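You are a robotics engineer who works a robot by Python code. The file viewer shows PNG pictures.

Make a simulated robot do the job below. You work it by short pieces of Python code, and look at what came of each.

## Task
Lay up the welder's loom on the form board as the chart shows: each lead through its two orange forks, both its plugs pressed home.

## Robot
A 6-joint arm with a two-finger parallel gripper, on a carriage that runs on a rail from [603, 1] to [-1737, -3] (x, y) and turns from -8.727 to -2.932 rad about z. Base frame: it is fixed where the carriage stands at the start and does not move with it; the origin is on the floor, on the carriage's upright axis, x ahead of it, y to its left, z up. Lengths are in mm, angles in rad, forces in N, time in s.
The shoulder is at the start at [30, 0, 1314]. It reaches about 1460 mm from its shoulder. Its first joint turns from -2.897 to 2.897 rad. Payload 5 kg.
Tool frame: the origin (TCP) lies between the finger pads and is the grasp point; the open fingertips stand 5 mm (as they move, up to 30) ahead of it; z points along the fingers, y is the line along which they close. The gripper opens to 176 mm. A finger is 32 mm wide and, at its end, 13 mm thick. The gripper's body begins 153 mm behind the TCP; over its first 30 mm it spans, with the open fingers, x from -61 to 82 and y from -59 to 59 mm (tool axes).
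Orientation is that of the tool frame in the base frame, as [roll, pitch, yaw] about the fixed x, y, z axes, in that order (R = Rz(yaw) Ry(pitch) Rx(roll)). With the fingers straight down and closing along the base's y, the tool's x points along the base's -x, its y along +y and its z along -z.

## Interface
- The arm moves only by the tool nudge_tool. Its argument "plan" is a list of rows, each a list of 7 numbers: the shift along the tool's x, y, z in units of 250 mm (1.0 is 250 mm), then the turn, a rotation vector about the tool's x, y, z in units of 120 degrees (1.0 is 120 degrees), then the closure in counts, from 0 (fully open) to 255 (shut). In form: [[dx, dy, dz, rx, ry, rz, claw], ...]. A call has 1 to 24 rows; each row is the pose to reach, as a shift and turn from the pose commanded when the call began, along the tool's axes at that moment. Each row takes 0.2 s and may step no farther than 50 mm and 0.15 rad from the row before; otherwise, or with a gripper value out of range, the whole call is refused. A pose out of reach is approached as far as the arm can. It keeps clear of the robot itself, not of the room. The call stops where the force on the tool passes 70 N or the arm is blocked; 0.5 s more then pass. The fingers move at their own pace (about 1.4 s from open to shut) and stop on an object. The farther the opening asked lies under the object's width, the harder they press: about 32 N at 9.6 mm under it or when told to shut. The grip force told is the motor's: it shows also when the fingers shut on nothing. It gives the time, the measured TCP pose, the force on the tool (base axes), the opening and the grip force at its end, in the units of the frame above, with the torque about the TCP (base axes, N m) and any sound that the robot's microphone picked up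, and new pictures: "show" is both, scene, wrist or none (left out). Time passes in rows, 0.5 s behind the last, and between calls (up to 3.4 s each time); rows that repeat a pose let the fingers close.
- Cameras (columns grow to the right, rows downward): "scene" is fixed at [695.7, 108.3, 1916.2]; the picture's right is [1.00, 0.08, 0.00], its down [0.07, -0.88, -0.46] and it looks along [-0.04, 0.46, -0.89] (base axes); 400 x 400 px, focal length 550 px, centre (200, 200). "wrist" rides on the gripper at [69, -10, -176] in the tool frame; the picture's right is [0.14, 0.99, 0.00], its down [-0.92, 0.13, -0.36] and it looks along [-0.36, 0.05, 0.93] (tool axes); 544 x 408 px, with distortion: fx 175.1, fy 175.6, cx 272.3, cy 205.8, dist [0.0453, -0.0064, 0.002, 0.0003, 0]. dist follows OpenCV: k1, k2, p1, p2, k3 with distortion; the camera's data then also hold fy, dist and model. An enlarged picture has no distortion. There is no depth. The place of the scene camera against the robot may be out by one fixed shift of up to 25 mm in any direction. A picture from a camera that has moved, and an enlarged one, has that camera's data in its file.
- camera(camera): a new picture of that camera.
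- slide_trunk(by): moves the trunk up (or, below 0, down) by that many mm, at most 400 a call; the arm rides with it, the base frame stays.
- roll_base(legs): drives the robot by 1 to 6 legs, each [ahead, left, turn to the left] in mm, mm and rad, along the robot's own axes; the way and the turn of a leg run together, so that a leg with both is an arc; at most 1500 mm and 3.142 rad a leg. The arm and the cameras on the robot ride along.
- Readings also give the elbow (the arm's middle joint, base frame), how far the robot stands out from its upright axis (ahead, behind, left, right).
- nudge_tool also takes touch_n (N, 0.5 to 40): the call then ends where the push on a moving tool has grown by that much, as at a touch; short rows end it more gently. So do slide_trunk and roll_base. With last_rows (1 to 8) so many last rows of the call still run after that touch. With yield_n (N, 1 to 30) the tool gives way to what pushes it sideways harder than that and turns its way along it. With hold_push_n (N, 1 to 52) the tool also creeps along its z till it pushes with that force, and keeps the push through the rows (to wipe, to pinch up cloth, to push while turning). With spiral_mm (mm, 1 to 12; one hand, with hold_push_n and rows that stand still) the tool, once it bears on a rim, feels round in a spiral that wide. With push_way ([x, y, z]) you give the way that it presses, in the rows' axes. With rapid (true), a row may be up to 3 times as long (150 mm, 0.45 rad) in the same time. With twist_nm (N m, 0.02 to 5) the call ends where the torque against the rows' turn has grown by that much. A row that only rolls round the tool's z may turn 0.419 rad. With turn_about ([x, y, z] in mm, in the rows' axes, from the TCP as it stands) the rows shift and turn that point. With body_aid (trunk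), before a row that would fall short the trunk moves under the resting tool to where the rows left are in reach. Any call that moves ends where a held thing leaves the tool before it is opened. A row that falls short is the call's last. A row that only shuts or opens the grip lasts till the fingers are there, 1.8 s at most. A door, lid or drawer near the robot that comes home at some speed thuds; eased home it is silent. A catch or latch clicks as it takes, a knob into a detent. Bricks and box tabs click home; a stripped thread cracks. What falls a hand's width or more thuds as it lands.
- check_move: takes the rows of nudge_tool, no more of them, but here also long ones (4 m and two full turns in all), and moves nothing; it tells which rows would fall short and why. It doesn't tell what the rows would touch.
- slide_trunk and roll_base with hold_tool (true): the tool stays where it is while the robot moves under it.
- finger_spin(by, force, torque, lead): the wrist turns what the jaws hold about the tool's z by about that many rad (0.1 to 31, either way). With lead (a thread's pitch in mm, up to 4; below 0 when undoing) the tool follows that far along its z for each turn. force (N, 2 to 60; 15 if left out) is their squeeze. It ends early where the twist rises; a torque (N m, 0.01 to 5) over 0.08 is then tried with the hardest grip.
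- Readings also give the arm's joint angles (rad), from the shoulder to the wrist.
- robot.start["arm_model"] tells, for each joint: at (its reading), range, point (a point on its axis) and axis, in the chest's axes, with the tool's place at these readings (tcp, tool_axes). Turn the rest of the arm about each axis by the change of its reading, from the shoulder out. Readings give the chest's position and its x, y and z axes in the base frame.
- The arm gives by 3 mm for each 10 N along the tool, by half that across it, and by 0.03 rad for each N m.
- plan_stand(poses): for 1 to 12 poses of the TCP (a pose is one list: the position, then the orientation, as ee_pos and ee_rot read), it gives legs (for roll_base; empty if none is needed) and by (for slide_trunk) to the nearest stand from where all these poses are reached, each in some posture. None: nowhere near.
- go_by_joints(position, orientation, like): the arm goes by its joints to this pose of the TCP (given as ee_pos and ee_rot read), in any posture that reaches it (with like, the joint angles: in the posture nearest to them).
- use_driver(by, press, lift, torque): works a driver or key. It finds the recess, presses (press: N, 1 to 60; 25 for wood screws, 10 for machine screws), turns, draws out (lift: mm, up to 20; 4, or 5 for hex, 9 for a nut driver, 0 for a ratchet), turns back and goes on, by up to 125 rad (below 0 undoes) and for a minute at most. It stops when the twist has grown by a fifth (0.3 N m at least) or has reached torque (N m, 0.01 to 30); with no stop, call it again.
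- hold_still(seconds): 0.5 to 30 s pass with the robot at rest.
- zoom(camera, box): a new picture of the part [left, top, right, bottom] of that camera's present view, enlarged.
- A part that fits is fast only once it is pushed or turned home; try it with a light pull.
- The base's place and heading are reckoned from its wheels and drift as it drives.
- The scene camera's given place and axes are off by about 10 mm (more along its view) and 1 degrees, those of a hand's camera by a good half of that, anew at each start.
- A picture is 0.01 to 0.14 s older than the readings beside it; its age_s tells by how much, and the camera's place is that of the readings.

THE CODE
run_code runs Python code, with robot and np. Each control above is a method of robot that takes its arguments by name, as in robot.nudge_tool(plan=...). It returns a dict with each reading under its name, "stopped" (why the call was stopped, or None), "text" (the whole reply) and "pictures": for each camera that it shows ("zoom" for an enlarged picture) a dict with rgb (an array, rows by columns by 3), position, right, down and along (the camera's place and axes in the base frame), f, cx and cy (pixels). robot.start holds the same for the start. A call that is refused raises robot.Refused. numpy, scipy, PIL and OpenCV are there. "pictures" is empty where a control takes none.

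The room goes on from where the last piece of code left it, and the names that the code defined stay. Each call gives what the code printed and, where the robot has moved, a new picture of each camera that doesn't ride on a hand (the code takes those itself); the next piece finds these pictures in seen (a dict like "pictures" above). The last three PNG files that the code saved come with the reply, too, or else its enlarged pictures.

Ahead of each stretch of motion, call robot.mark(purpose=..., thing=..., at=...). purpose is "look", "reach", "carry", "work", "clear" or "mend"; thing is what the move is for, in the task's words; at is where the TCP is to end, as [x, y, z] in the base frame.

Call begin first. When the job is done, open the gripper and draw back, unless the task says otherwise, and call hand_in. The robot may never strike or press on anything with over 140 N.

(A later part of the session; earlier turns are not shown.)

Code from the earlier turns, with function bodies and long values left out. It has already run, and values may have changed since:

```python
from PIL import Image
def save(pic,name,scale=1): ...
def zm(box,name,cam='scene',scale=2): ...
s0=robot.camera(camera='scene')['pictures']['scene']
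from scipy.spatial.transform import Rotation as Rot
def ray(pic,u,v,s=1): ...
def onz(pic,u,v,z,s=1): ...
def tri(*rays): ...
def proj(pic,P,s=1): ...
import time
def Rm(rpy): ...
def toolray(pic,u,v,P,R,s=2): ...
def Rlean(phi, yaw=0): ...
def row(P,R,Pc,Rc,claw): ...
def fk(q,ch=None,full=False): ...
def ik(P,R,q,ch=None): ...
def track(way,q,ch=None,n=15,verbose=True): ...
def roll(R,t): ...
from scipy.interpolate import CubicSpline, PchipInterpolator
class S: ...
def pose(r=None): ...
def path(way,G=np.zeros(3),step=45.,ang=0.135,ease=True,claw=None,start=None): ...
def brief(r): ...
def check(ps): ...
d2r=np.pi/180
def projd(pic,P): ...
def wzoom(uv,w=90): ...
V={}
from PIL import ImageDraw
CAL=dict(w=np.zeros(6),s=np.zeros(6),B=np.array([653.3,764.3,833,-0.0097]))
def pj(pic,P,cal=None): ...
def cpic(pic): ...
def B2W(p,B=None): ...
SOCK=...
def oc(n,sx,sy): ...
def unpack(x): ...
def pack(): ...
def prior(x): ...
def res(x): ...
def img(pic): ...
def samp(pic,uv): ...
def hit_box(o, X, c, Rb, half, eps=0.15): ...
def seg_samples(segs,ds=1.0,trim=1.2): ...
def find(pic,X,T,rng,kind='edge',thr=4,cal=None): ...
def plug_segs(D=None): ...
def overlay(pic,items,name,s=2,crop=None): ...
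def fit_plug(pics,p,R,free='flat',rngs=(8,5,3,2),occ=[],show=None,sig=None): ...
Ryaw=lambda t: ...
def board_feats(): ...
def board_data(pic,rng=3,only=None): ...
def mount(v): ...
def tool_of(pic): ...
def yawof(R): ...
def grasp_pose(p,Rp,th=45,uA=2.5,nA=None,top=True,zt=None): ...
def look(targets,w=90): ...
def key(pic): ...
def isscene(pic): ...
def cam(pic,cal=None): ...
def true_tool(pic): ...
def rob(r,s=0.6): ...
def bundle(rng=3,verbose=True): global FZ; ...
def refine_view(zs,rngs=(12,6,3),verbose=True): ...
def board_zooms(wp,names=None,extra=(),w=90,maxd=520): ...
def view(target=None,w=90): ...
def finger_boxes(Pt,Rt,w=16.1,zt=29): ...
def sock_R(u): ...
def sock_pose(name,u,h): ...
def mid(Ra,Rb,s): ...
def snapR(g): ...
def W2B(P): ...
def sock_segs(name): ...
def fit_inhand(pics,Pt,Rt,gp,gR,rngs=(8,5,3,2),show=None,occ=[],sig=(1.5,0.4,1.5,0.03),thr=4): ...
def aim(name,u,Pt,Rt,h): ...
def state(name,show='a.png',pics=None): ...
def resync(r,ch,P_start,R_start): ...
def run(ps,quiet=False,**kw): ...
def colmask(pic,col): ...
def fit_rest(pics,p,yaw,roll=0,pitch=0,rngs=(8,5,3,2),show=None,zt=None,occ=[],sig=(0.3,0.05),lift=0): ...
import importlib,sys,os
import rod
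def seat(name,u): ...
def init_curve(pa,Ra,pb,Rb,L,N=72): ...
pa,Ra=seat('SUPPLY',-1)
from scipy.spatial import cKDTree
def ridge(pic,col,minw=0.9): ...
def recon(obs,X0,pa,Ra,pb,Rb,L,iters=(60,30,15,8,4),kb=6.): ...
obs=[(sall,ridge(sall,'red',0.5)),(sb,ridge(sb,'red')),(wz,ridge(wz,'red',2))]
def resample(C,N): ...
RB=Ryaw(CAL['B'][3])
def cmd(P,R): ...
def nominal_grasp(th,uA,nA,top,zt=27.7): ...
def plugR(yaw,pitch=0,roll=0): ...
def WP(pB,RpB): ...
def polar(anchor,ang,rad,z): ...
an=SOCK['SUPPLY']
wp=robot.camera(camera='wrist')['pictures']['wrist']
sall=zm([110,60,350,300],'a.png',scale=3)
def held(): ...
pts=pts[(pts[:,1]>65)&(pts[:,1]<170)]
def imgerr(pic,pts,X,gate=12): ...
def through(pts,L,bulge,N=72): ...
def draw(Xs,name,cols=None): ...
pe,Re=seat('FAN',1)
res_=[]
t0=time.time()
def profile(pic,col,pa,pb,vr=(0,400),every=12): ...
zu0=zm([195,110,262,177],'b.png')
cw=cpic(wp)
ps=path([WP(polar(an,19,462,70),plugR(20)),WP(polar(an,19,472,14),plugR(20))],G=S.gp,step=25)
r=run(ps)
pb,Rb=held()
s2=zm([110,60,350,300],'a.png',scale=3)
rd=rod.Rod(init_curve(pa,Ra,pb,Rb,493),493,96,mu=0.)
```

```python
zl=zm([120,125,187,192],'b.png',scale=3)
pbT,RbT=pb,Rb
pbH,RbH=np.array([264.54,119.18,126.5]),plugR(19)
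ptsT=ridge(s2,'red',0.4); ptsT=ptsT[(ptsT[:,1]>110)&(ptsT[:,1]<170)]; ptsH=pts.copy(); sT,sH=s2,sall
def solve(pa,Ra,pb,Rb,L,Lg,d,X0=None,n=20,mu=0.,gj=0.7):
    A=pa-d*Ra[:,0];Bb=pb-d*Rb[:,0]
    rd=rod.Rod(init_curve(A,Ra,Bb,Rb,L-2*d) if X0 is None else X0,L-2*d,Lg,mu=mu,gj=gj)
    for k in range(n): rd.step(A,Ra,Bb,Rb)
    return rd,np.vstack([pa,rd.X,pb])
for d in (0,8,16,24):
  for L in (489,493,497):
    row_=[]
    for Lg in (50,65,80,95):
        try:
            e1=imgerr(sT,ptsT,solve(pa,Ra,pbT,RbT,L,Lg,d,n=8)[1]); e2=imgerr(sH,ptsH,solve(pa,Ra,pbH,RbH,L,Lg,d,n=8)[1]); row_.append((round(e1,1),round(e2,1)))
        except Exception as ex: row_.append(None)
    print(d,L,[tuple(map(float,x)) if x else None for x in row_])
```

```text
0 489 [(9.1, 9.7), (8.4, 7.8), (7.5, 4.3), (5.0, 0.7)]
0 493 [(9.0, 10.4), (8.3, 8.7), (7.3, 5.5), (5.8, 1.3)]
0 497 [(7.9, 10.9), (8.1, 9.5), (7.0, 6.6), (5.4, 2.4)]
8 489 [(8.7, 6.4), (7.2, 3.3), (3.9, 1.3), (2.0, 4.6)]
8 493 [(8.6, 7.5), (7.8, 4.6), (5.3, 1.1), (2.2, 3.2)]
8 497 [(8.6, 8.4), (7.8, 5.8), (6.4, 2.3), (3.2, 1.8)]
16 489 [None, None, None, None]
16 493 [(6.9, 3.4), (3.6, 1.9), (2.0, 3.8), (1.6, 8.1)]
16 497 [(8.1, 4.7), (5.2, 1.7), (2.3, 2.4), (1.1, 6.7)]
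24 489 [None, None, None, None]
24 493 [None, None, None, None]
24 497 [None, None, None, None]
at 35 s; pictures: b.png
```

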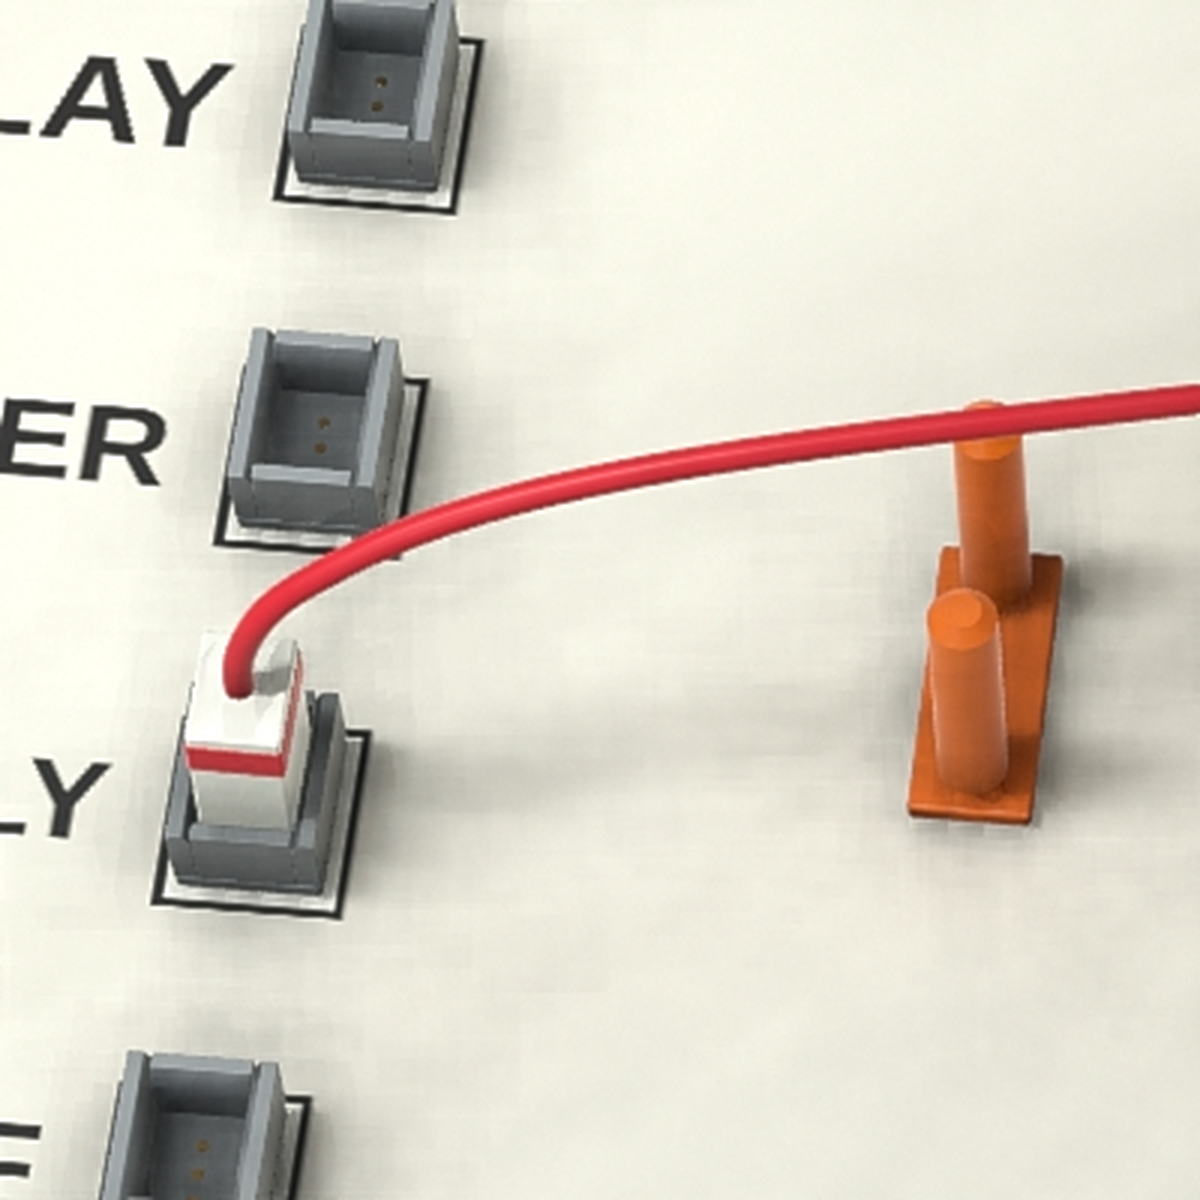

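```python
zu=zm([200,115,255,170],'a.png',scale=3)
wp=robot.camera(camera='wrist')['pictures']['wrist']; save(wp,'w.png',2)
r=robot.hold_still(seconds=1); print(r['force'],r.get('mean force'))
```

```text
[0.6, 1.0, 0.6] [0.2, 0.08, 0.1]
at 36 s; pictures: scene, a.png, w.png
```

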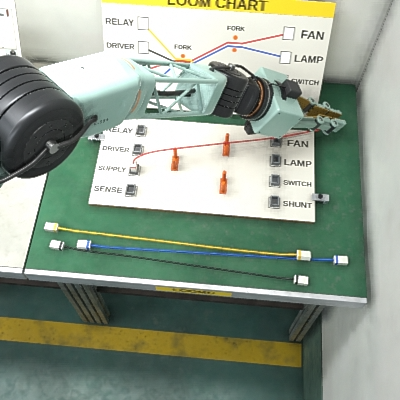

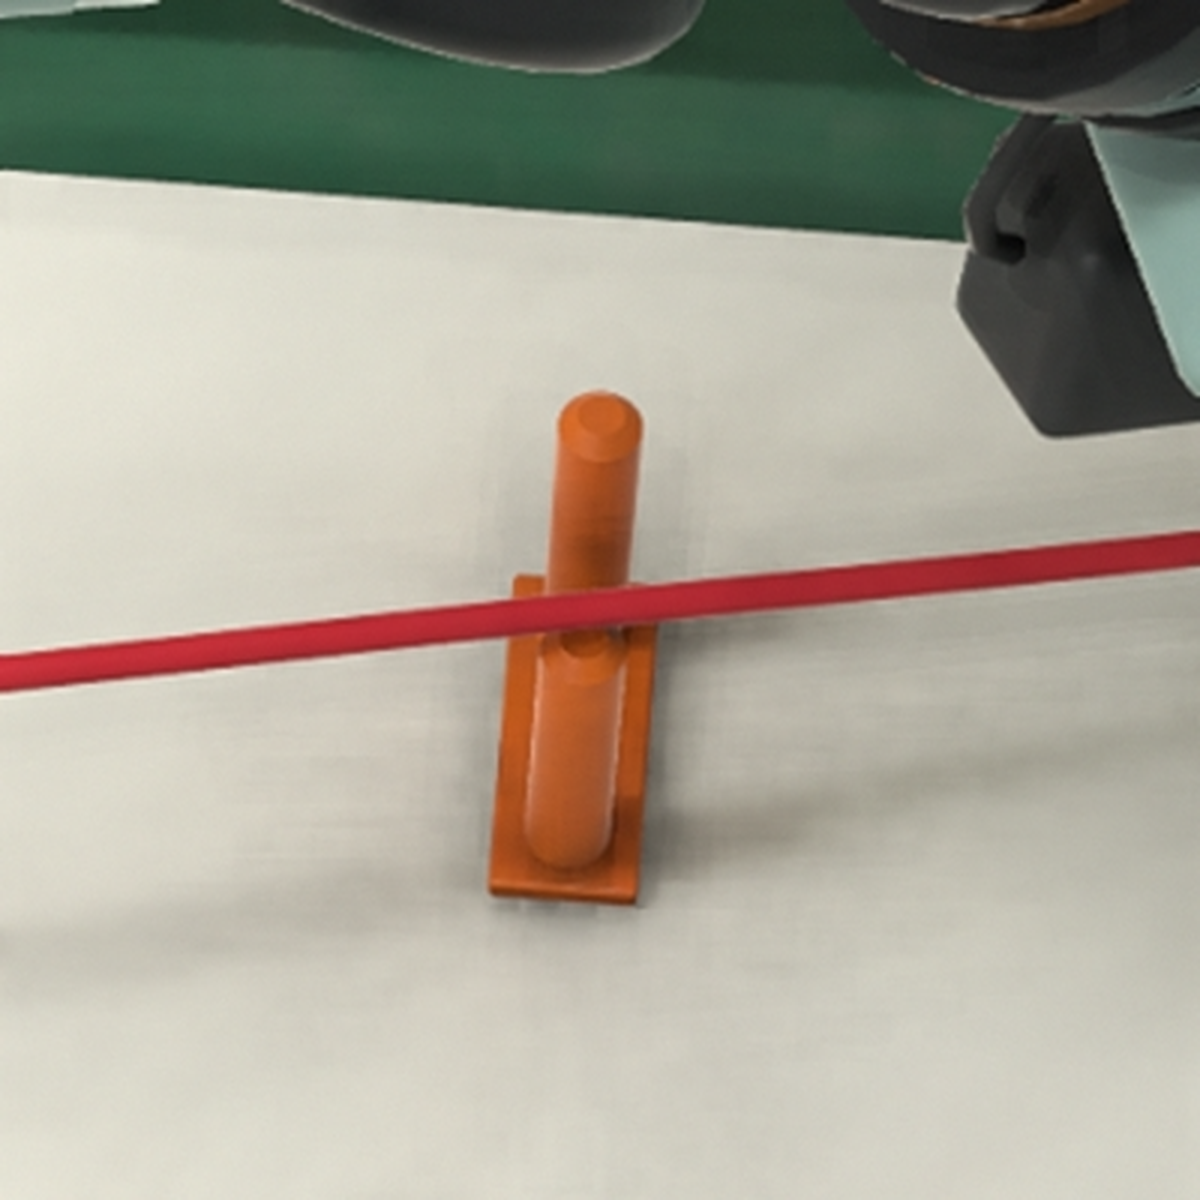

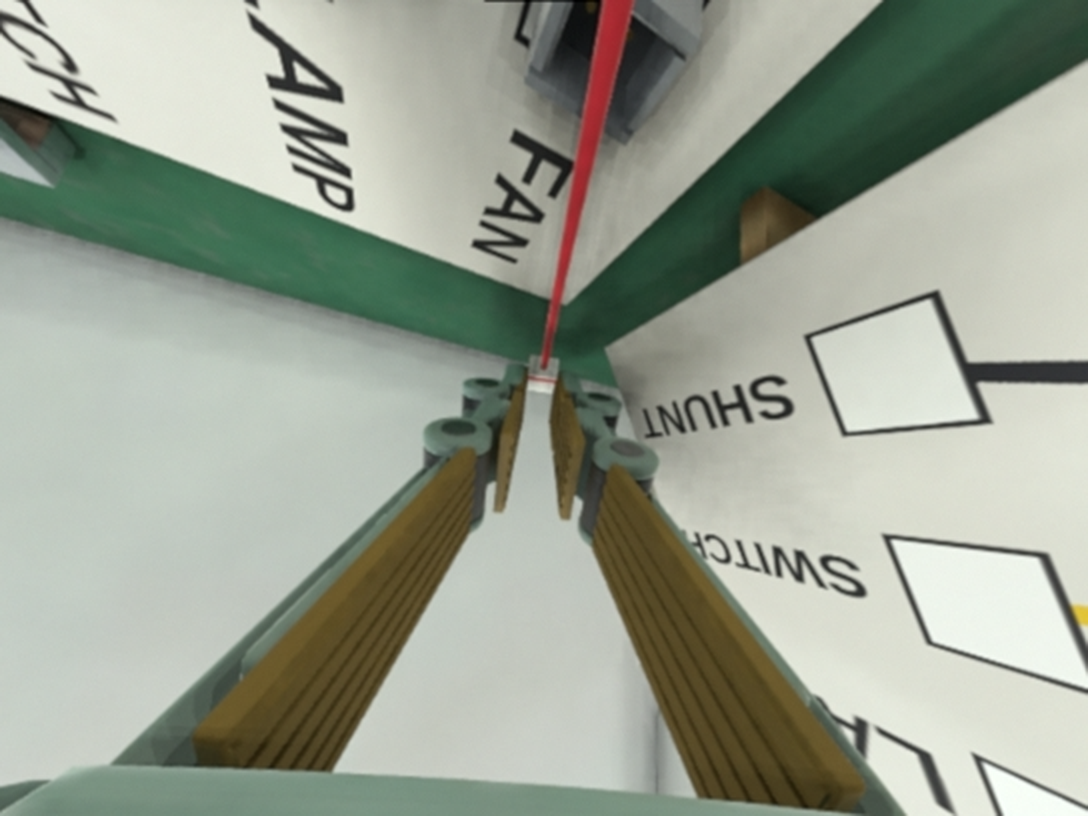

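```python
open('chain.py','w').write('''
import numpy as np
from scipy.spatial.transform import Rotation as Rot
from rod import box_sdf,cap_sdf,PA,FORK,SOCK,crossings,I3
PB=PA+[0,0,37.5]
FLIP=np.diag([-1.,-1,1])
def skew(v):
    z=np.zeros(v.shape[:-1]); return np.stack([np.stack([z,-v[...,2],v[...,1]],-1),np.stack([v[...,2],z,-v[...,0]],-1),np.stack([-v[...,1],v[...,0],z],-1)],-2)
class Chain:
    """links with ball joints; joint 0 at plug A's rear, joint n at plug B's rear. units: weight per mm = 1"""
    def __init__(s,L,Lg=80.,M0=0.,gj=1.,mu=0.6,kend=1.,n=None,ky=None,sub=4,hard=0.):
        s.n=n or int(round(L/25.95)); s.l=L/s.n; s.k=np.ones((s.n+1,3))*Lg**3/s.l; s.k[:,0]*=gj; s.k[[0,-1]]*=kend
        s.M0=M0; s.mu=mu; s.th=np.zeros((s.n+1,3)); s.rest=np.zeros((s.n+1,3)); s.ky=ky; s.boxes=[]; s.moving=[]; s.cables=[]; s.sub=sub; s.Pprev=None; s.pins=[]; s.hard=hard
        s.link=np.repeat(np.arange(s.n),sub); s.frac=np.tile((np.arange(sub)+1.)/sub,s.n); s.mask=(s.link[:,None]>=np.arange(s.n+1)[None])*1.
    def fk(s,th):
        Q=Rot.from_rotvec(th).as_matrix(); R=np.empty((s.n+1,3,3)); r=s.Ra@FLIP
        for i in range(s.n+1): r=r@Q[i]; R[i]=r
        X=np.vstack([s.pa,s.pa+np.cumsum(s.l*R[:-1,:,0],0)]); P=X[s.link]+(s.l*s.frac)[:,None]*R[s.link,:,0]
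        return X,R,P
    def sdf(s,M):
        ds=[M[:,2]+12]; ns=[np.tile([0,0,1.],(len(M),1))]
        d,n=box_sdf(M,np.array([0,0,-50.]),I3,np.array([250,120,50.])); ds.append(d);ns.append(n)
        d,n=cap_sdf(M,PA,PB,4.7); ds.append(d);ns.append(n)
        for b in s.boxes: d,n=box_sdf(M,*b); ds.append(d);ns.append(n)
        for C in s.cables: d,n=cap_sdf(M,C[:-1],C[1:],2.); ds.append(d);ns.append(n)
        s.nfix=len(ds)
        for b in s.moving: d,n=box_sdf(M,*b); ds.append(d);ns.append(n)
        return np.array(ds)-2,np.array(ns)
    def step(s,pa,Ra,pb,Rb,iters=25,free_roll=False):
        s.pa,s.Ra=np.array(pa,float),Ra; th=s.th.copy(); th0=s.th.copy(); n=s.n; K=s.k[1,1]; kc=max(K/40,300.); kp=kc*2; kr=K*60; wp=s.l/s.sub
        X,R,P=s.fk(th); Pp=P.copy() if s.Pprev is None else s.Pprev
        d,nn=s.sdf(Pp); fn=kc*np.maximum(-d[:s.nfix],0); lam=np.minimum(fn.sum(0),3000)*s.mu; nf=nn[fn.argmax(0),np.arange(len(P))]; Pt=I3-nf[:,:,None]*nf[:,None,:]
        eps=0.04; et=4e-4; kv=0.02
        def en(th,grad=False):
            X,R,P=s.fk(th); d,nn=s.sdf(P); pen=np.maximum(-d,0); u=np.einsum('ijk,ik->ij',Pt,P-Pp); un=np.sqrt((u*u).sum(1)+eps**2); dt=th-th0; dn=np.sqrt(dt*dt+et*et)
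            V=0.5*(s.k*(th-s.rest)**2).sum()+wp*P[:,2].sum()+0.5*kc*(pen**2).sum()+(lam*un).sum()+s.M0*dn.sum()+0.5*kv*((P-Pp)**2).sum()
            if pb is not None:
                ep=X[-1]-pb; er=Rot.from_matrix(R[-1]@Rb.T).as_rotvec(); V+=0.5*kp*ep@ep+0.5*kr*er@er
            for i,q,W in s.pins: V+=0.5*kp*(P[i]-q)@W@(P[i]-q)
            if not grad: return V
            a=np.linalg.norm(th,axis=1)[:,None,None]+1e-9; Sk=skew(th); Jr=I3-(1-np.cos(a))/a**2*Sk+(a-np.sin(a))/a**3*Sk@Sk; W=R@Jr
            J=-(skew(P[:,None]-X[None])@W[None])*s.mask[:,:,None,None]; J=J.transpose(0,2,1,3).reshape(len(P),3,-1); Jw=W.transpose(1,0,2).reshape(3,-1)
            f=-kc*(pen[...,None]*nn).sum(0)+(lam/un)[:,None]*u+kv*(P-Pp); f[:,2]+=wp
            Hn=kc*np.einsum('ci,cij,cik->ijk',(d<0.01)*1.,nn,nn)+(lam/un)[:,None,None]*Pt+kv*I3
            for i,q,Wp in s.pins: f[i]+=kp*Wp@(P[i]-q); Hn[i]+=kp*Wp
            if pb is not None: f[-1]+=kp*ep; Hn[-1]+=kp*I3; s.fend=-kp*ep; s.tend=-kr*er
            Jf=J.reshape(-1,J.shape[2]); g=Jf.T@f.ravel()+(s.k*(th-s.rest)+s.M0*dt/dn).ravel(); H=Jf.T@(Hn@J).reshape(-1,J.shape[2])+np.diag((s.k+s.M0/dn).ravel())
            if pb is not None: g+=kr*Jw.T@er; H+=kr*Jw.T@Jw
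            return V,g,H,Jf
        for it in range(iters):
            V,g,H,Jf=en(th,True); dx=-np.linalg.solve(H,g); mx=np.abs(Jf@dx).max()
            if mx<0.01 and np.abs(dx).max()<3e-4: break
            a=min(1,3./mx)
            for k in range(7):
                if en(th+a*dx.reshape(-1,3))<V: break
                a*=0.4
            th=th+a*dx.reshape(-1,3)
        s.th=th; s.X,s.R,s.Pprev=s.fk(th)
        if s.ky:
            e=(th-s.rest)[:,1:]; m=np.linalg.norm(e,axis=1)[:,None]; s.rest[:,1:]+=e*np.maximum(1-s.ky/(m+1e-9),0)
        return s.X
''')
import chain; importlib.reload(chain); import copy
def interp_poses(keys,ds=5.,da=0.05):
    out=[]
    for (p0,R0_),(p1,R1_) in zip(keys[:-1],keys[1:]):
        n=max(1,int(np.ceil(max(np.linalg.norm(p1-p0)/ds,Rot.from_matrix(R1_@R0_.T).magnitude()/da))))
        out+=[(p0+(p1-p0)*s,mid(R0_,R1_,s)) for s in np.arange(1,n+1)/n]
    return out
A_=lambda *a:np.array(a,float)
kA=[(A_(-257.8,-124.6,-6),plugR(177.7)),(A_(-260,-124,28),plugR(178,5)),(A_(-222,-84,63),plugR(179,45)),(A_(-165,-31,61),plugR(180,87)),(A_(-161,-27,48),plugR(180,90)),(A_(-160,-27,30.6),plugR(180,90))]
kB=[(A_(230.5,-146.3,-4.5),plugR(-2.4,0,14)),(A_(230.5,-146.3,-6),plugR(-2.8)),(A_(231,-146,35),plugR(-3)),(polar(an,-8,428,116),plugR(0)),(polar(an,8,445,136),plugR(10)),(pbH,plugR(19))]
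kC=[(pbH,plugR(19)),(polar(an,19,462,71),plugR(20)),(pbT,plugR(20))]
def smooth(X,N=200):
    t=np.arange(len(X)); return CubicSpline(t,X)(np.linspace(0,t[-1],N))
def replay(**kw):
    c=chain.Chain(493,**kw); PA_=interp_poses(kA); out=[]
    for i,(p,R) in enumerate(PA_):
        s=min(1,i/6); c.step(p,R,A_(234.2,-144.8,-6)*(1-s)+s*A_(230.5,-146.3,-5),plugR(-2.4,0,14*i/len(PA_)))
    for k in range(3): c.step(p,R,*kB[0])
    out.append(c.X.copy())
    for q,Rq in interp_poses(kB,8): c.step(p,R,q,Rq)
    for k in range(4): c.step(p,R,q,Rq)
    out.append(c.X.copy())
    for q,Rq in interp_poses(kC,8): c.step(p,R,q,Rq)
    for k in range(4): c.step(p,R,q,Rq)
    out.append(c.X.copy()); return c,out
D1=[(o[0],o[1]) for o in obs[:2]]+[(obs[2][0],obs[2][1][obs[2][1][:,1]>35])]
def score(out): return [round(float(imgerr(p,q,smooth(out[0]),gate=g)/g*12),1) for (p,q),g in zip(D1,(12,21,50))]+[round(float(imgerr(sH,ptsH,smooth(out[1]))),1),round(float(imgerr(sT,ptsT,smooth(out[2]))),1)]
t0=time.time()
for kw in [dict(Lg=80),dict(Lg=100),dict(Lg=120),dict(Lg=80,kend=10),dict(Lg=100,kend=10),dict(Lg=70,M0=2000),dict(Lg=70,M0=6000),dict(Lg=50,M0=6000),dict(Lg=90,M0=3000)]:
    c,out=replay(**kw); print(kw,score(out),[round(X[:,2].max()) for X in out[:1]],rod.crossings(out[1]),rod.crossings(out[2]),round(time.time()-t0))
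```

```text
{'Lg': 80} [5.5, 8.5, 8.9, 11.6, 11.6] [61] {'c': [(-35.4, 37.1)], 'u': [(-90.7, 34.6)], 'l': [(9.3, 34.6)]} {'c': [(-32.8, 34.7)], 'u': [(-87.2, 34.4)], 'l': [(12.8, 34.4)]} 8
{'Lg': 100} [6.4, 9.4, 9.0, 8.9, 8.7] [75] {'c': [(-5.8, 57.6)], 'u': [(-20.9, 26.0)], 'l': [(79.1, 26.0)]} {'c': [(-5.3, 53.1)], 'u': [(-21.0, 10.9)], 'l': [(79.0, 10.9)]} 14
{'Lg': 120} [8.6, 11.1, 7.4, 1.9, 3.0] [89] {'c': [(-7.3, 85.4)], 'u': [(-20.9, 58.5)], 'l': [(79.1, 58.5)]} {'c': [(2.8, 61.7)], 'u': [(-6.9, 24.5)], 'l': [(93.1, 24.5)]} 19
{'Lg': 80, 'kend': 10} [5.1, 7.8, 4.2, 2.3, 2.4] [81] {'c': [(2.8, 65.5)], 'u': [(-7.2, 50.3)], 'l': [(92.8, 50.3)]} {'c': [(3.6, 48.8)], 'u': [(-6.8, 26.9)], 'l': [(93.2, 26.9)]} 25
{'Lg': 100, 'kend': 10} [1.0, 0.7, 1.2, 8.1, 1.1] [92] {'c': [(1.9, 86.3)], 'u': [(-8.2, 71.8)], 'l': [(91.8, 71.8)]} {'c': [(3.6, 53.9)], 'u': [(-6.8, 35.1)], 'l': [(93.2, 35.1)]} 31
{'Lg': 70, 'M0': 2000} [5.2, 8.2, 8.5, 11.6, 11.4] [64] {'c': [(-37.2, 34.4)], 'u': [(-89.7, 31.8)], 'l': [(10.3, 31.8)]} {'c': [(-26.0, 32.7)], 'u': [(-55.6, 4.9)], 'l': [(44.4, 4.9)]} 38
{'Lg': 70, 'M0': 6000} [5.8, 8.7, 8.4, 11.5, 11.5] [55] {'c': [(-38.2, 39.9)], 'u': [(-80.7, 39.7)], 'l': [(19.3, 39.7)]} {'c': [(-29.4, 25.5)], 'u': [(-59.0, 2.9)], 'l': [(41.0, 2.9)]} 46
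{'Lg': 50, 'M0': 6000} [5.6, 8.8, 10.3, 11.6, 11.7] [40] {'c': [(-38.8, 27.1)], 'u': [(-87.9, 28.6)], 'l': [(12.1, 28.6)]} {'c': [(-31.8, 17.9)], 'u': [(-71.6, 3.5)], 'l': [(28.4, 3.5)]} 53
{'Lg': 90, 'M0': 3000} [4.5, 7.1, 4.4, 11.2, 10.6] [82] {'c': [(-28.0, 47.9)], 'u': [(-57.8, 28.2)], 'l': [(42.2, 28.2)]} {'c': [(-18.3, 45.5)], 'u': [(-37.3, 6.9)], 'l': [(62.7, 6.9)]} 60
at 36 s; pictures: none, as the robot has not moved
```

```python
def stereo(picS,ptsS,cW,ptsW,zr=(0,160)):
    "for points of the scene curve, find the height at which they fall on the wrist curve (cW: corrected camera)"
    cs=cpic(picS); out=[]; tree=cKDTree(ptsW)
    for u,v in ptsS:
        o,d=ray(cs,u,v); zs_=np.arange(zr[0],zr[1],0.5)+CAL['B'][2]; P=o+d*((zs_-o[2])/d[2])[:,None]
        ok=((P-cW['position'])@cW['along'])>20
        if not ok.any(): continue
        P=P[ok]; uv=np.array([projd(cW,p) if 'dist' in cW else proj(cW,p) for p in P]); dd=tree.query(uv)[0]; i=dd.argmin()
        if dd[i]<1.0: out.append(W2B(P[i]))
    return np.array(out)
def lineco(P,a=A_(-160,-27,0),ang=19): 
    d=P-a; c,s=np.cos(ang*d2r),np.sin(ang*d2r); return np.c_[d[:,0]*c+d[:,1]*s,-d[:,0]*s+d[:,1]*c,P[:,2]]
for nm,(pS,qS),cW in (('hang',(sH,ptsH),cw),('taut',(sT,ptsT),cpic(wp))):
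    pw=ridge(cW,'red',0.7); pw=pw[(pw[:,1]<180)&(abs(pw[:,0]-285)<35)]
    q=qS[qS[:,0]>230]; q=q[np.argsort(q[:,0])][::8]; print(nm,lineco(stereo(pS,q,cW,pw)).round().tolist())
c,out=replay(Lg=100,kend=10)
for X in out[1:]: print(lineco(X).round()[1:].tolist())
zu0_=zu0; save(zu0,'b.png',3); Image.open('b.png').crop((420,480,720,720)).resize((900,720),Image.LANCZOS).save('b.png')
overlay(sH,[(pj(sH,B2W(smooth(out[1]))),(0,0,255))],'a.png',4,crop=(100,200,1600,900))
```

```text
hang [[270.0, -17.0, 74.0], [335.0, -5.0, 85.0], [348.0, -4.0, 91.0], [362.0, -3.0, 97.0], [371.0, -3.0, 102.0], [381.0, -2.0, 106.0], [390.0, -2.0, 112.0], [407.0, -1.0, 118.0], [423.0, -0.0, 123.0]]
taut [[326.0, -3.0, 20.0], [365.0, -2.0, 18.0], [377.0, -1.0, 15.0], [388.0, -1.0, 14.0], [406.0, -0.0, 11.0], [439.0, -0.0, 12.0]]
[[2.0, -0.0, 56.0], [19.0, -1.0, 76.0], [43.0, -1.0, 86.0], [69.0, -2.0, 88.0], [95.0, -2.0, 86.0], [120.0, -2.0, 82.0], [146.0, -2.0, 78.0], [172.0, -2.0, 74.0], [198.0, -2.0, 72.0], [223.0, -2.0, 72.0], [249.0, -1.0, 74.0], [275.0, -1.0, 78.0], [300.0, -1.0, 84.0], [325.0, -0.0, 92.0], [349.0, -0.0, 101.0], [373.0, -0.0, 111.0], [398.0, -0.0, 119.0], [423.0, 0.0, 125.0], [449.0, -0.0, 126.0]]
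[[7.0, -0.0, 56.0], [32.0, -0.0, 61.0], [58.0, -0.0, 60.0], [84.0, -0.0, 56.0], [110.0, -0.0, 51.0], [135.0, -0.0, 47.0], [161.0, -0.0, 43.0], [186.0, -0.0, 39.0], [212.0, -0.0, 36.0], [238.0, -0.0, 32.0], [264.0, -0.0, 29.0], [289.0, -0.0, 26.0], [315.0, -0.0, 24.0], [341.0, -0.0, 22.0], [367.0, -0.0, 20.0], [393.0, -0.0, 18.0], [419.0, -0.0, 16.0], [445.0, -0.0, 15.0], [471.0, 0.0, 15.0]]
at 36 s; pictures: b.png, a.png
```

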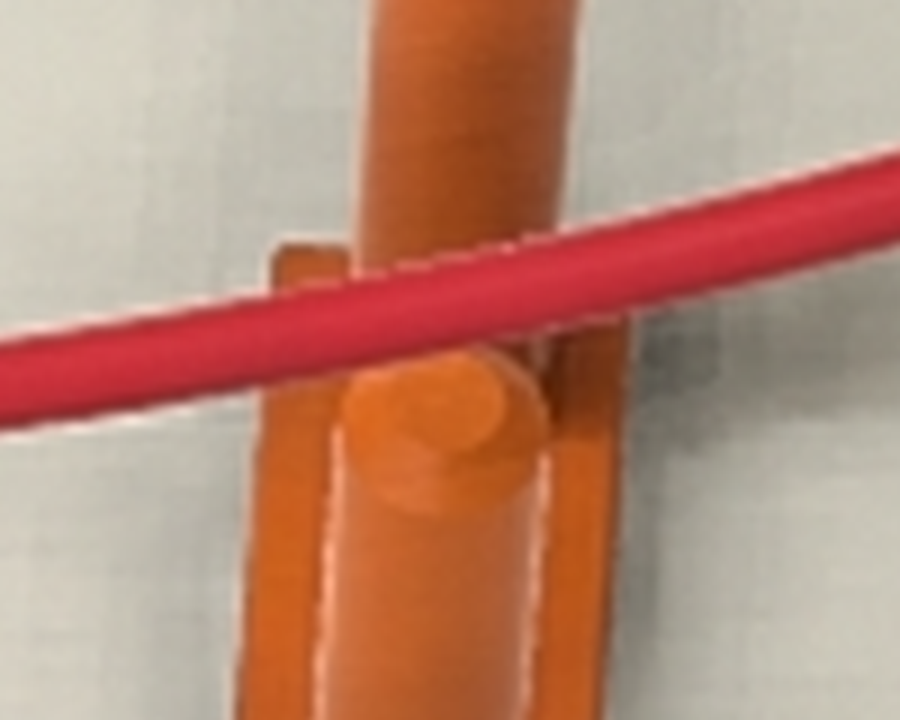

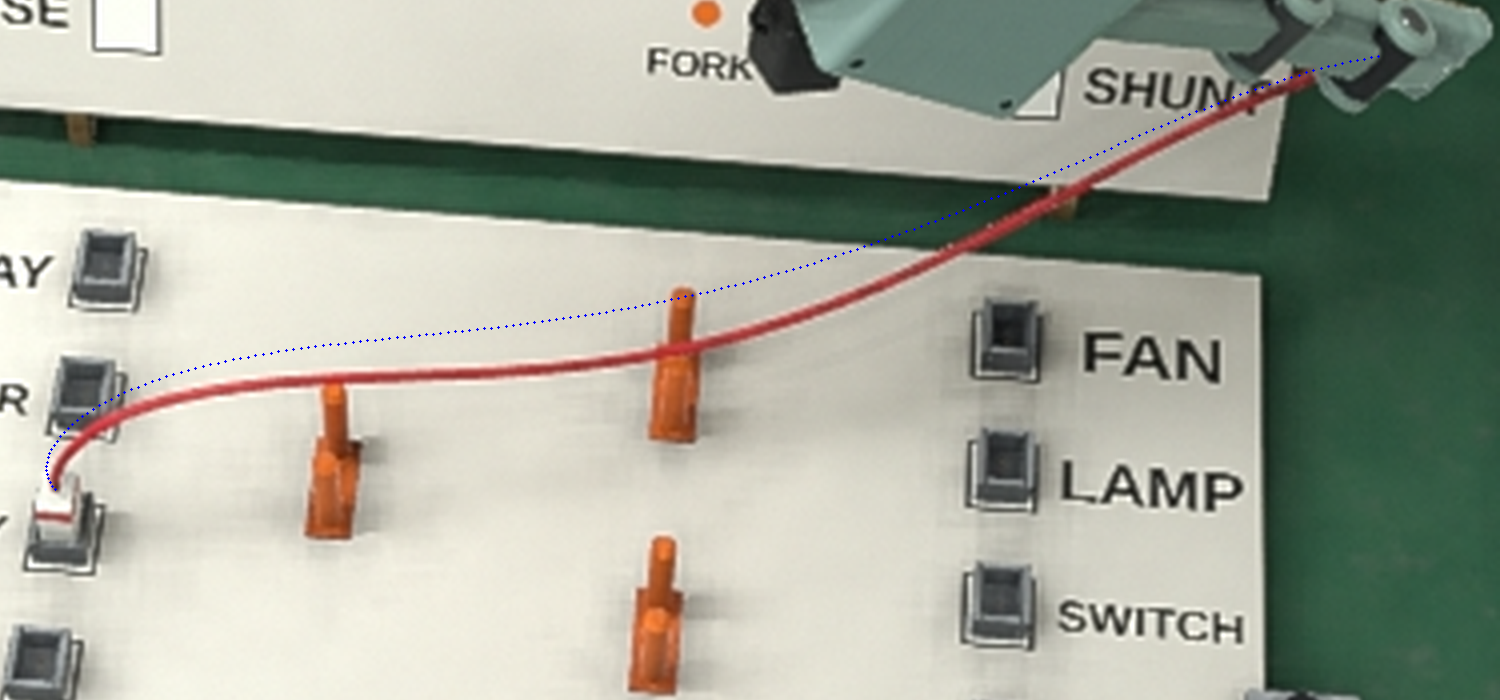

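```python
C0=A_(911.7,907,846.4); cu=A_(909.5,1033.2,1087.5)-C0; cu[0]=0; CH=np.linalg.norm(cu); cu/=CH; cx_=A_(1,0,0); cn=np.cross(cx_,cu)
def hand_pts(w=16):
    p=[]
    for s in(-1,1):
        for x in(-1,1):
            p+=[(x*16,s*(w/2),28),(x*13,s*(w/2+13.5),26),(x*16,s*(w/2+14),5)]
            for z,y in((-12,20),(-22,33),(-35,30),(-60,38),(-72,36),(-110,45),(-153,59)): p.append((x*21,s*(w/2+y) if z>-150 else s*y,z))
            for z in(-153,-200,-240): p.append((x*50,s*62,z))
            for z in(-160,-215): p.append((x*102,s*25,z))
    for z in(-260,-333,-380):
        for a in np.arange(0,6.28,0.52): p.append((62*np.cos(a),62*np.sin(a),z))
    return np.array(p,float)
def clear(P,R,w=16):
    H=hand_pts(w)@R.T+P
    d,_=rod.box_sdf(H,C0+cu*CH/2-cx_*250-cn*3,np.c_[cx_,cu,cn],A_(250,CH/2,3)); Hb=W2B(H)
    dp=rod.cap_sdf(Hb,rod.PA,rod.PB,4.7)[0]; db=rod.box_sdf(Hb,A_(0,0,-50),np.eye(3),A_(250,120,50))[0]
    return dict(chart=round(d.min()),wall=round(1020-H[:,0].max()),posts=round(dp.min()),board=round(db.min()),table=round(Hb[:,2].min()+12))
print(clear(S.P,S.R))
for a,z,yw in((20,14,20),(20.5,14,20),(20.5,25,20),(20.5,14,24),(20,5,22)):
    G,R=WP(polar(an,a,485,z),plugR(yw)); print(a,z,yw,clear(G-R@S.gp,R))
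print(os.cpu_count())
```

```text
{'chart': 2, 'wall': 43, 'posts': 39, 'board': 36, 'table': 24}
20 14 20 {'chart': 0, 'wall': 34, 'posts': 44, 'board': 42, 'table': 24}
20.5 14 20 {'chart': -3, 'wall': 35, 'posts': 45, 'board': 41, 'table': 24}
20.5 25 20 {'chart': 1, 'wall': 35, 'posts': 55, 'board': 50, 'table': 35}
20.5 14 24 {'chart': 0, 'wall': 35, 'posts': 42, 'board': 43, 'table': 24}
20 5 22 {'chart': -2, 'wall': 33, 'posts': 35, 'board': 37, 'table': 15}
2
at 36 s; pictures: none, as the robot has not moved
```

```python
zk=wzoom((270,215),130); save(zk,'a.png',2)
Pt,Rt=true_tool(zk); ck=cpic(zk)
sk=zm([280,85,360,165],'b.png',scale=3)
zcl=V[len(V)-1]['z'][0]; Pc_,Rc_=true_tool(zcl)
for uv in [(220,243),(72,275),(902,333),(1037,375),(335,140),(782,200)]:
    o,d=toolray(cpic(zcl),*uv,Pc_,Rc_); print(uv,[(o+d*(x-o[0])/d[0]).round() for x in (14,17,20)])
for uv in [(457,428),(424,435),(627,447),(657,460)]:
    o,d=toolray(cpic(wp),*uv,*true_tool(wp)); print(uv,[(o+d*(x-o[0])/d[0]).round() for x in (14,17,20)])
```

```text
(220, 243) [array([ 14., -27.,  -9.]), array([ 17., -25., -18.]), array([ 20., -24., -28.])]
(72, 275) [array([ 14., -36., -21.]), array([ 17., -34., -30.]), array([ 20., -32., -39.])]
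(902, 333) [array([14., 27., -9.]), array([ 17.,  25., -18.]), array([ 20.,  23., -28.])]
(1037, 375) [array([ 14.,  37., -15.]), array([ 17.,  34., -24.]), array([ 20.,  32., -33.])]
(335, 140) [array([ 14., -21.,  28.]), array([ 17., -20.,  16.]), array([ 20., -20.,   5.])]
(782, 200) [array([14., 21., 28.]), array([17., 20., 17.]), array([20., 18.,  5.])]
(457, 428) [array([ 14., -28., -62.]), array([ 17., -27., -69.]), array([ 20., -26., -75.])]
(424, 435) [array([ 14., -37., -70.]), array([ 17., -35., -76.]), array([ 20., -33., -82.])]
(627, 447) [array([ 14.,  29., -61.]), array([ 17.,  27., -67.]), array([ 20.,  25., -74.])]
(657, 460) [array([ 14.,  37., -68.]), array([ 17.,  35., -74.]), array([ 20.,  32., -80.])]
at 36 s; pictures: a.png, b.png
```

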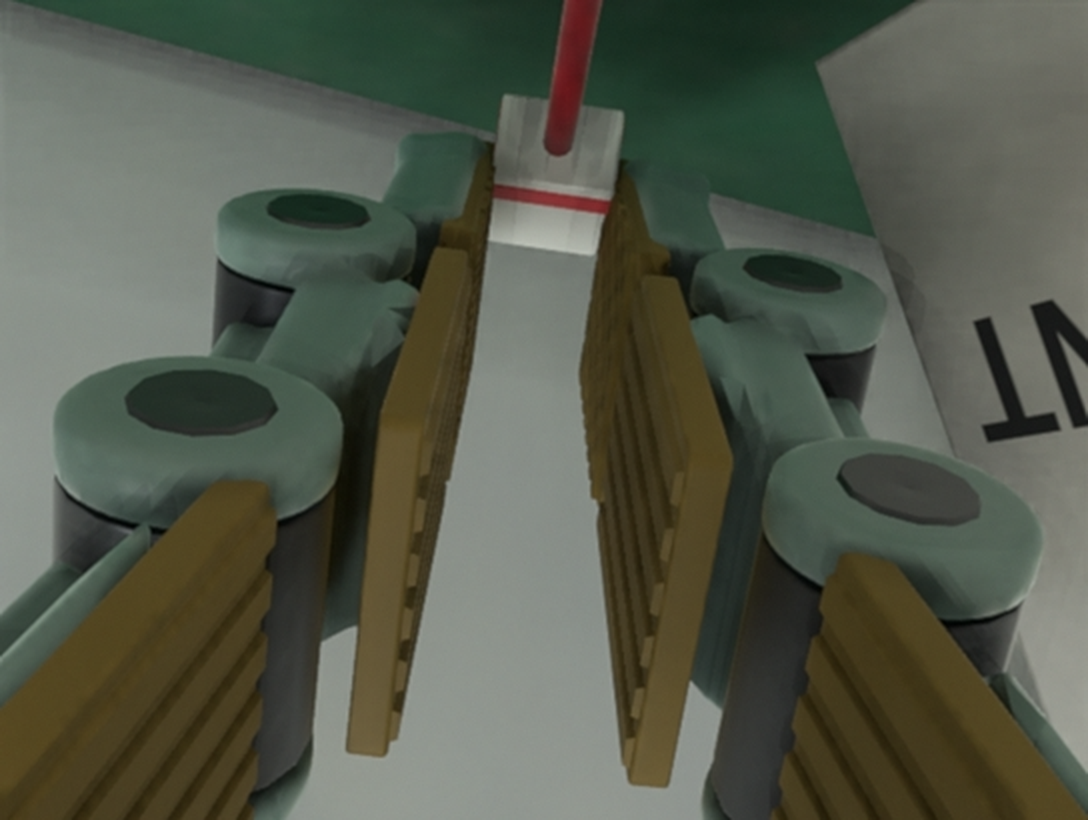

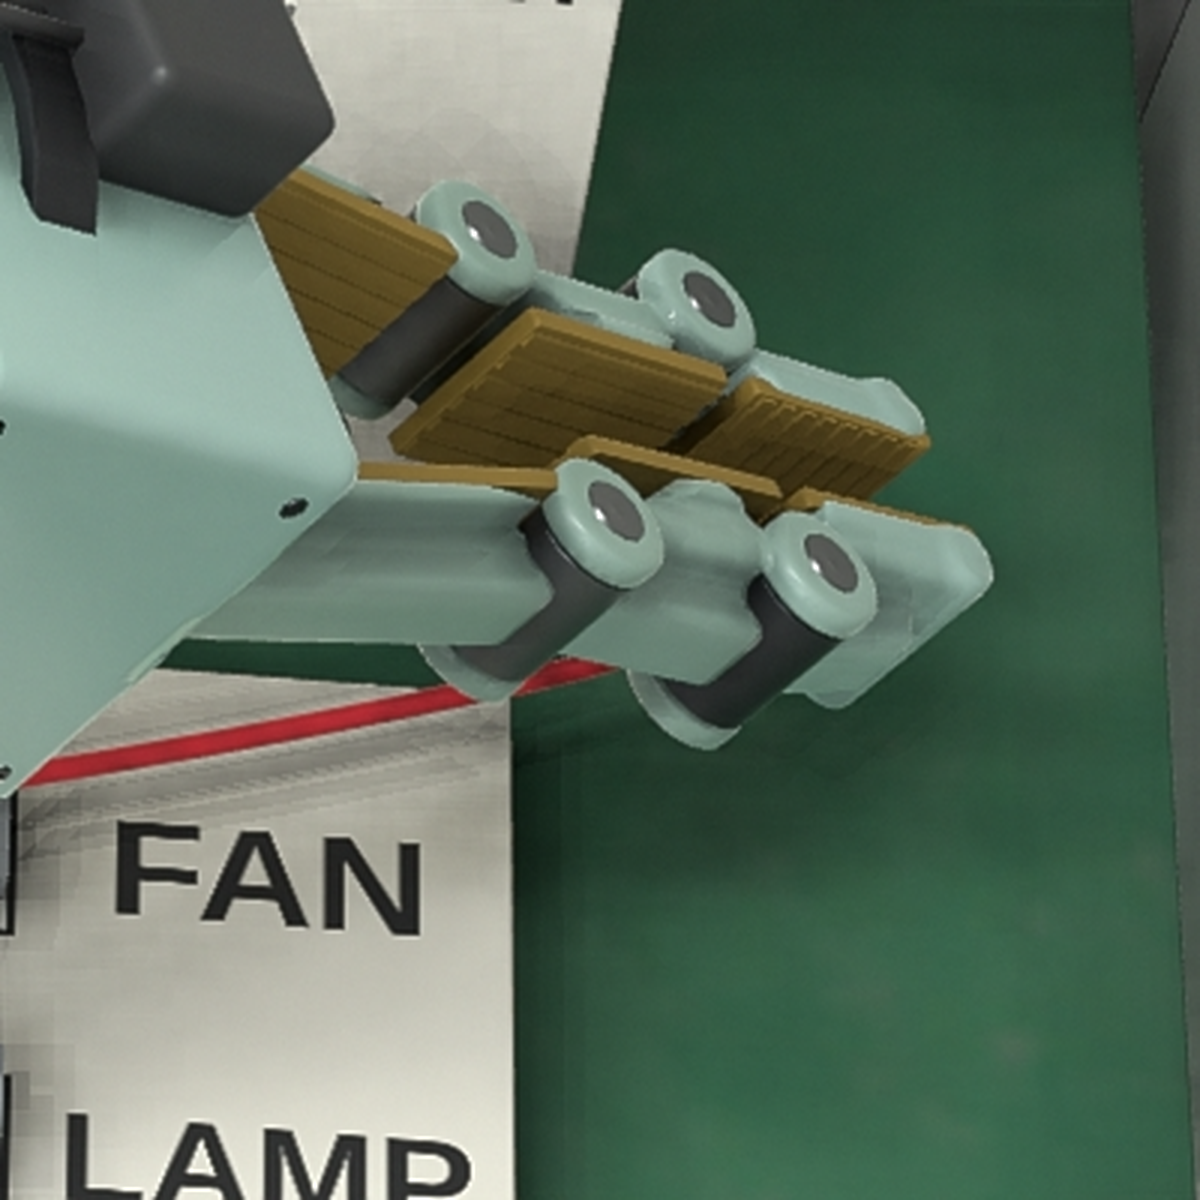

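```python
def hand_pts(w=16):
    p=[]
    for s in(-1,1):
        for x in(-1,1):
            p+=[(x*16,s*(w/2),28),(x*13,s*(w/2+13.5),26),(x*14,s*(w/2+13),5)]
            for z,y in((-8,17),(-18,27),(-28,20),(-45,22),(-58,20),(-68,28),(-80,24)): p.append((x*20,s*(w/2+y),z))
            for z,y in((-110,43),(-135,50),(-153,59)): p.append((x*18,s*y,z))
            for z in(-153,-200,-240): p.append((x*48,s*60,z))
            for z in(-175,-215): p.append((x*100,s*22,z))
    for z in(-260,-333,-380):
        for a in np.arange(0,6.28,0.52): p.append((60*np.cos(a),60*np.sin(a),z))
    return np.array(p,float)
print(clear(S.P,S.R))
for a,rad,z,yw in((20,478,14,20),(20,486,14,20),(20.5,486,14,20),(20,486,10,22)):
    G,R=WP(polar(an,a,rad,z),plugR(yw)); print(a,rad,z,yw,clear(G-R@S.gp,R))
ps=path([WP(polar(an,19.8,477,14),plugR(20)),WP(polar(an,20.1,490,13),plugR(20))],G=S.gp,step=2.5,ease=False); print(len(ps))
r=run(ps,touch_n=2.5); pb,Rb=held(); print(lineco(pb[None]))
s3=zm([110,60,350,300],'a.png',scale=3); print(profile(s3,'red',pa,pb,(95,172)))
zl3=zm([120,125,187,192],'b.png',scale=3); zu=zm([200,115,255,170],'c.png',scale=2)
```

```text
{'chart': 5, 'wall': 43, 'posts': 41, 'board': 37, 'table': 24}
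20 478 14 20 {'chart': -2, 'wall': 40, 'posts': 43, 'board': 38, 'table': 24}
20 486 14 20 {'chart': 4, 'wall': 33, 'posts': 46, 'board': 44, 'table': 24}
20.5 486 14 20 {'chart': 1, 'wall': 34, 'posts': 46, 'board': 43, 'table': 24}
20 486 10 22 {'chart': 4, 'wall': 32, 'posts': 42, 'board': 42, 'table': 20}
9
t 38.4 pos [954.8, 903.1, 873.6] rot [-3.135, 0.959, -2.788] F [-1.1, -0.8, 0.2] M [-0.01, 0.02, 0.02] w 15.8 gf 32.0 q [-0.88, 1.497, 0.0, 0.728, -1.503, 0.431, 1.82] | stopped: None
    {"joints allow a turn about the tool's z of": [1.222, -4.887]}
   off cmd [-1.4  -0.39  0.49] [-0.2  -0.08 -0.13]
[[489.91   9.41  14.  ]]
[41.1 39.6 36.4 35.  32.2 29.4 27.  25.6 23.3 22.3 19.9 17.  16.7 15. ]
at 38 s; pictures: scene, a.png, b.png, c.png
```

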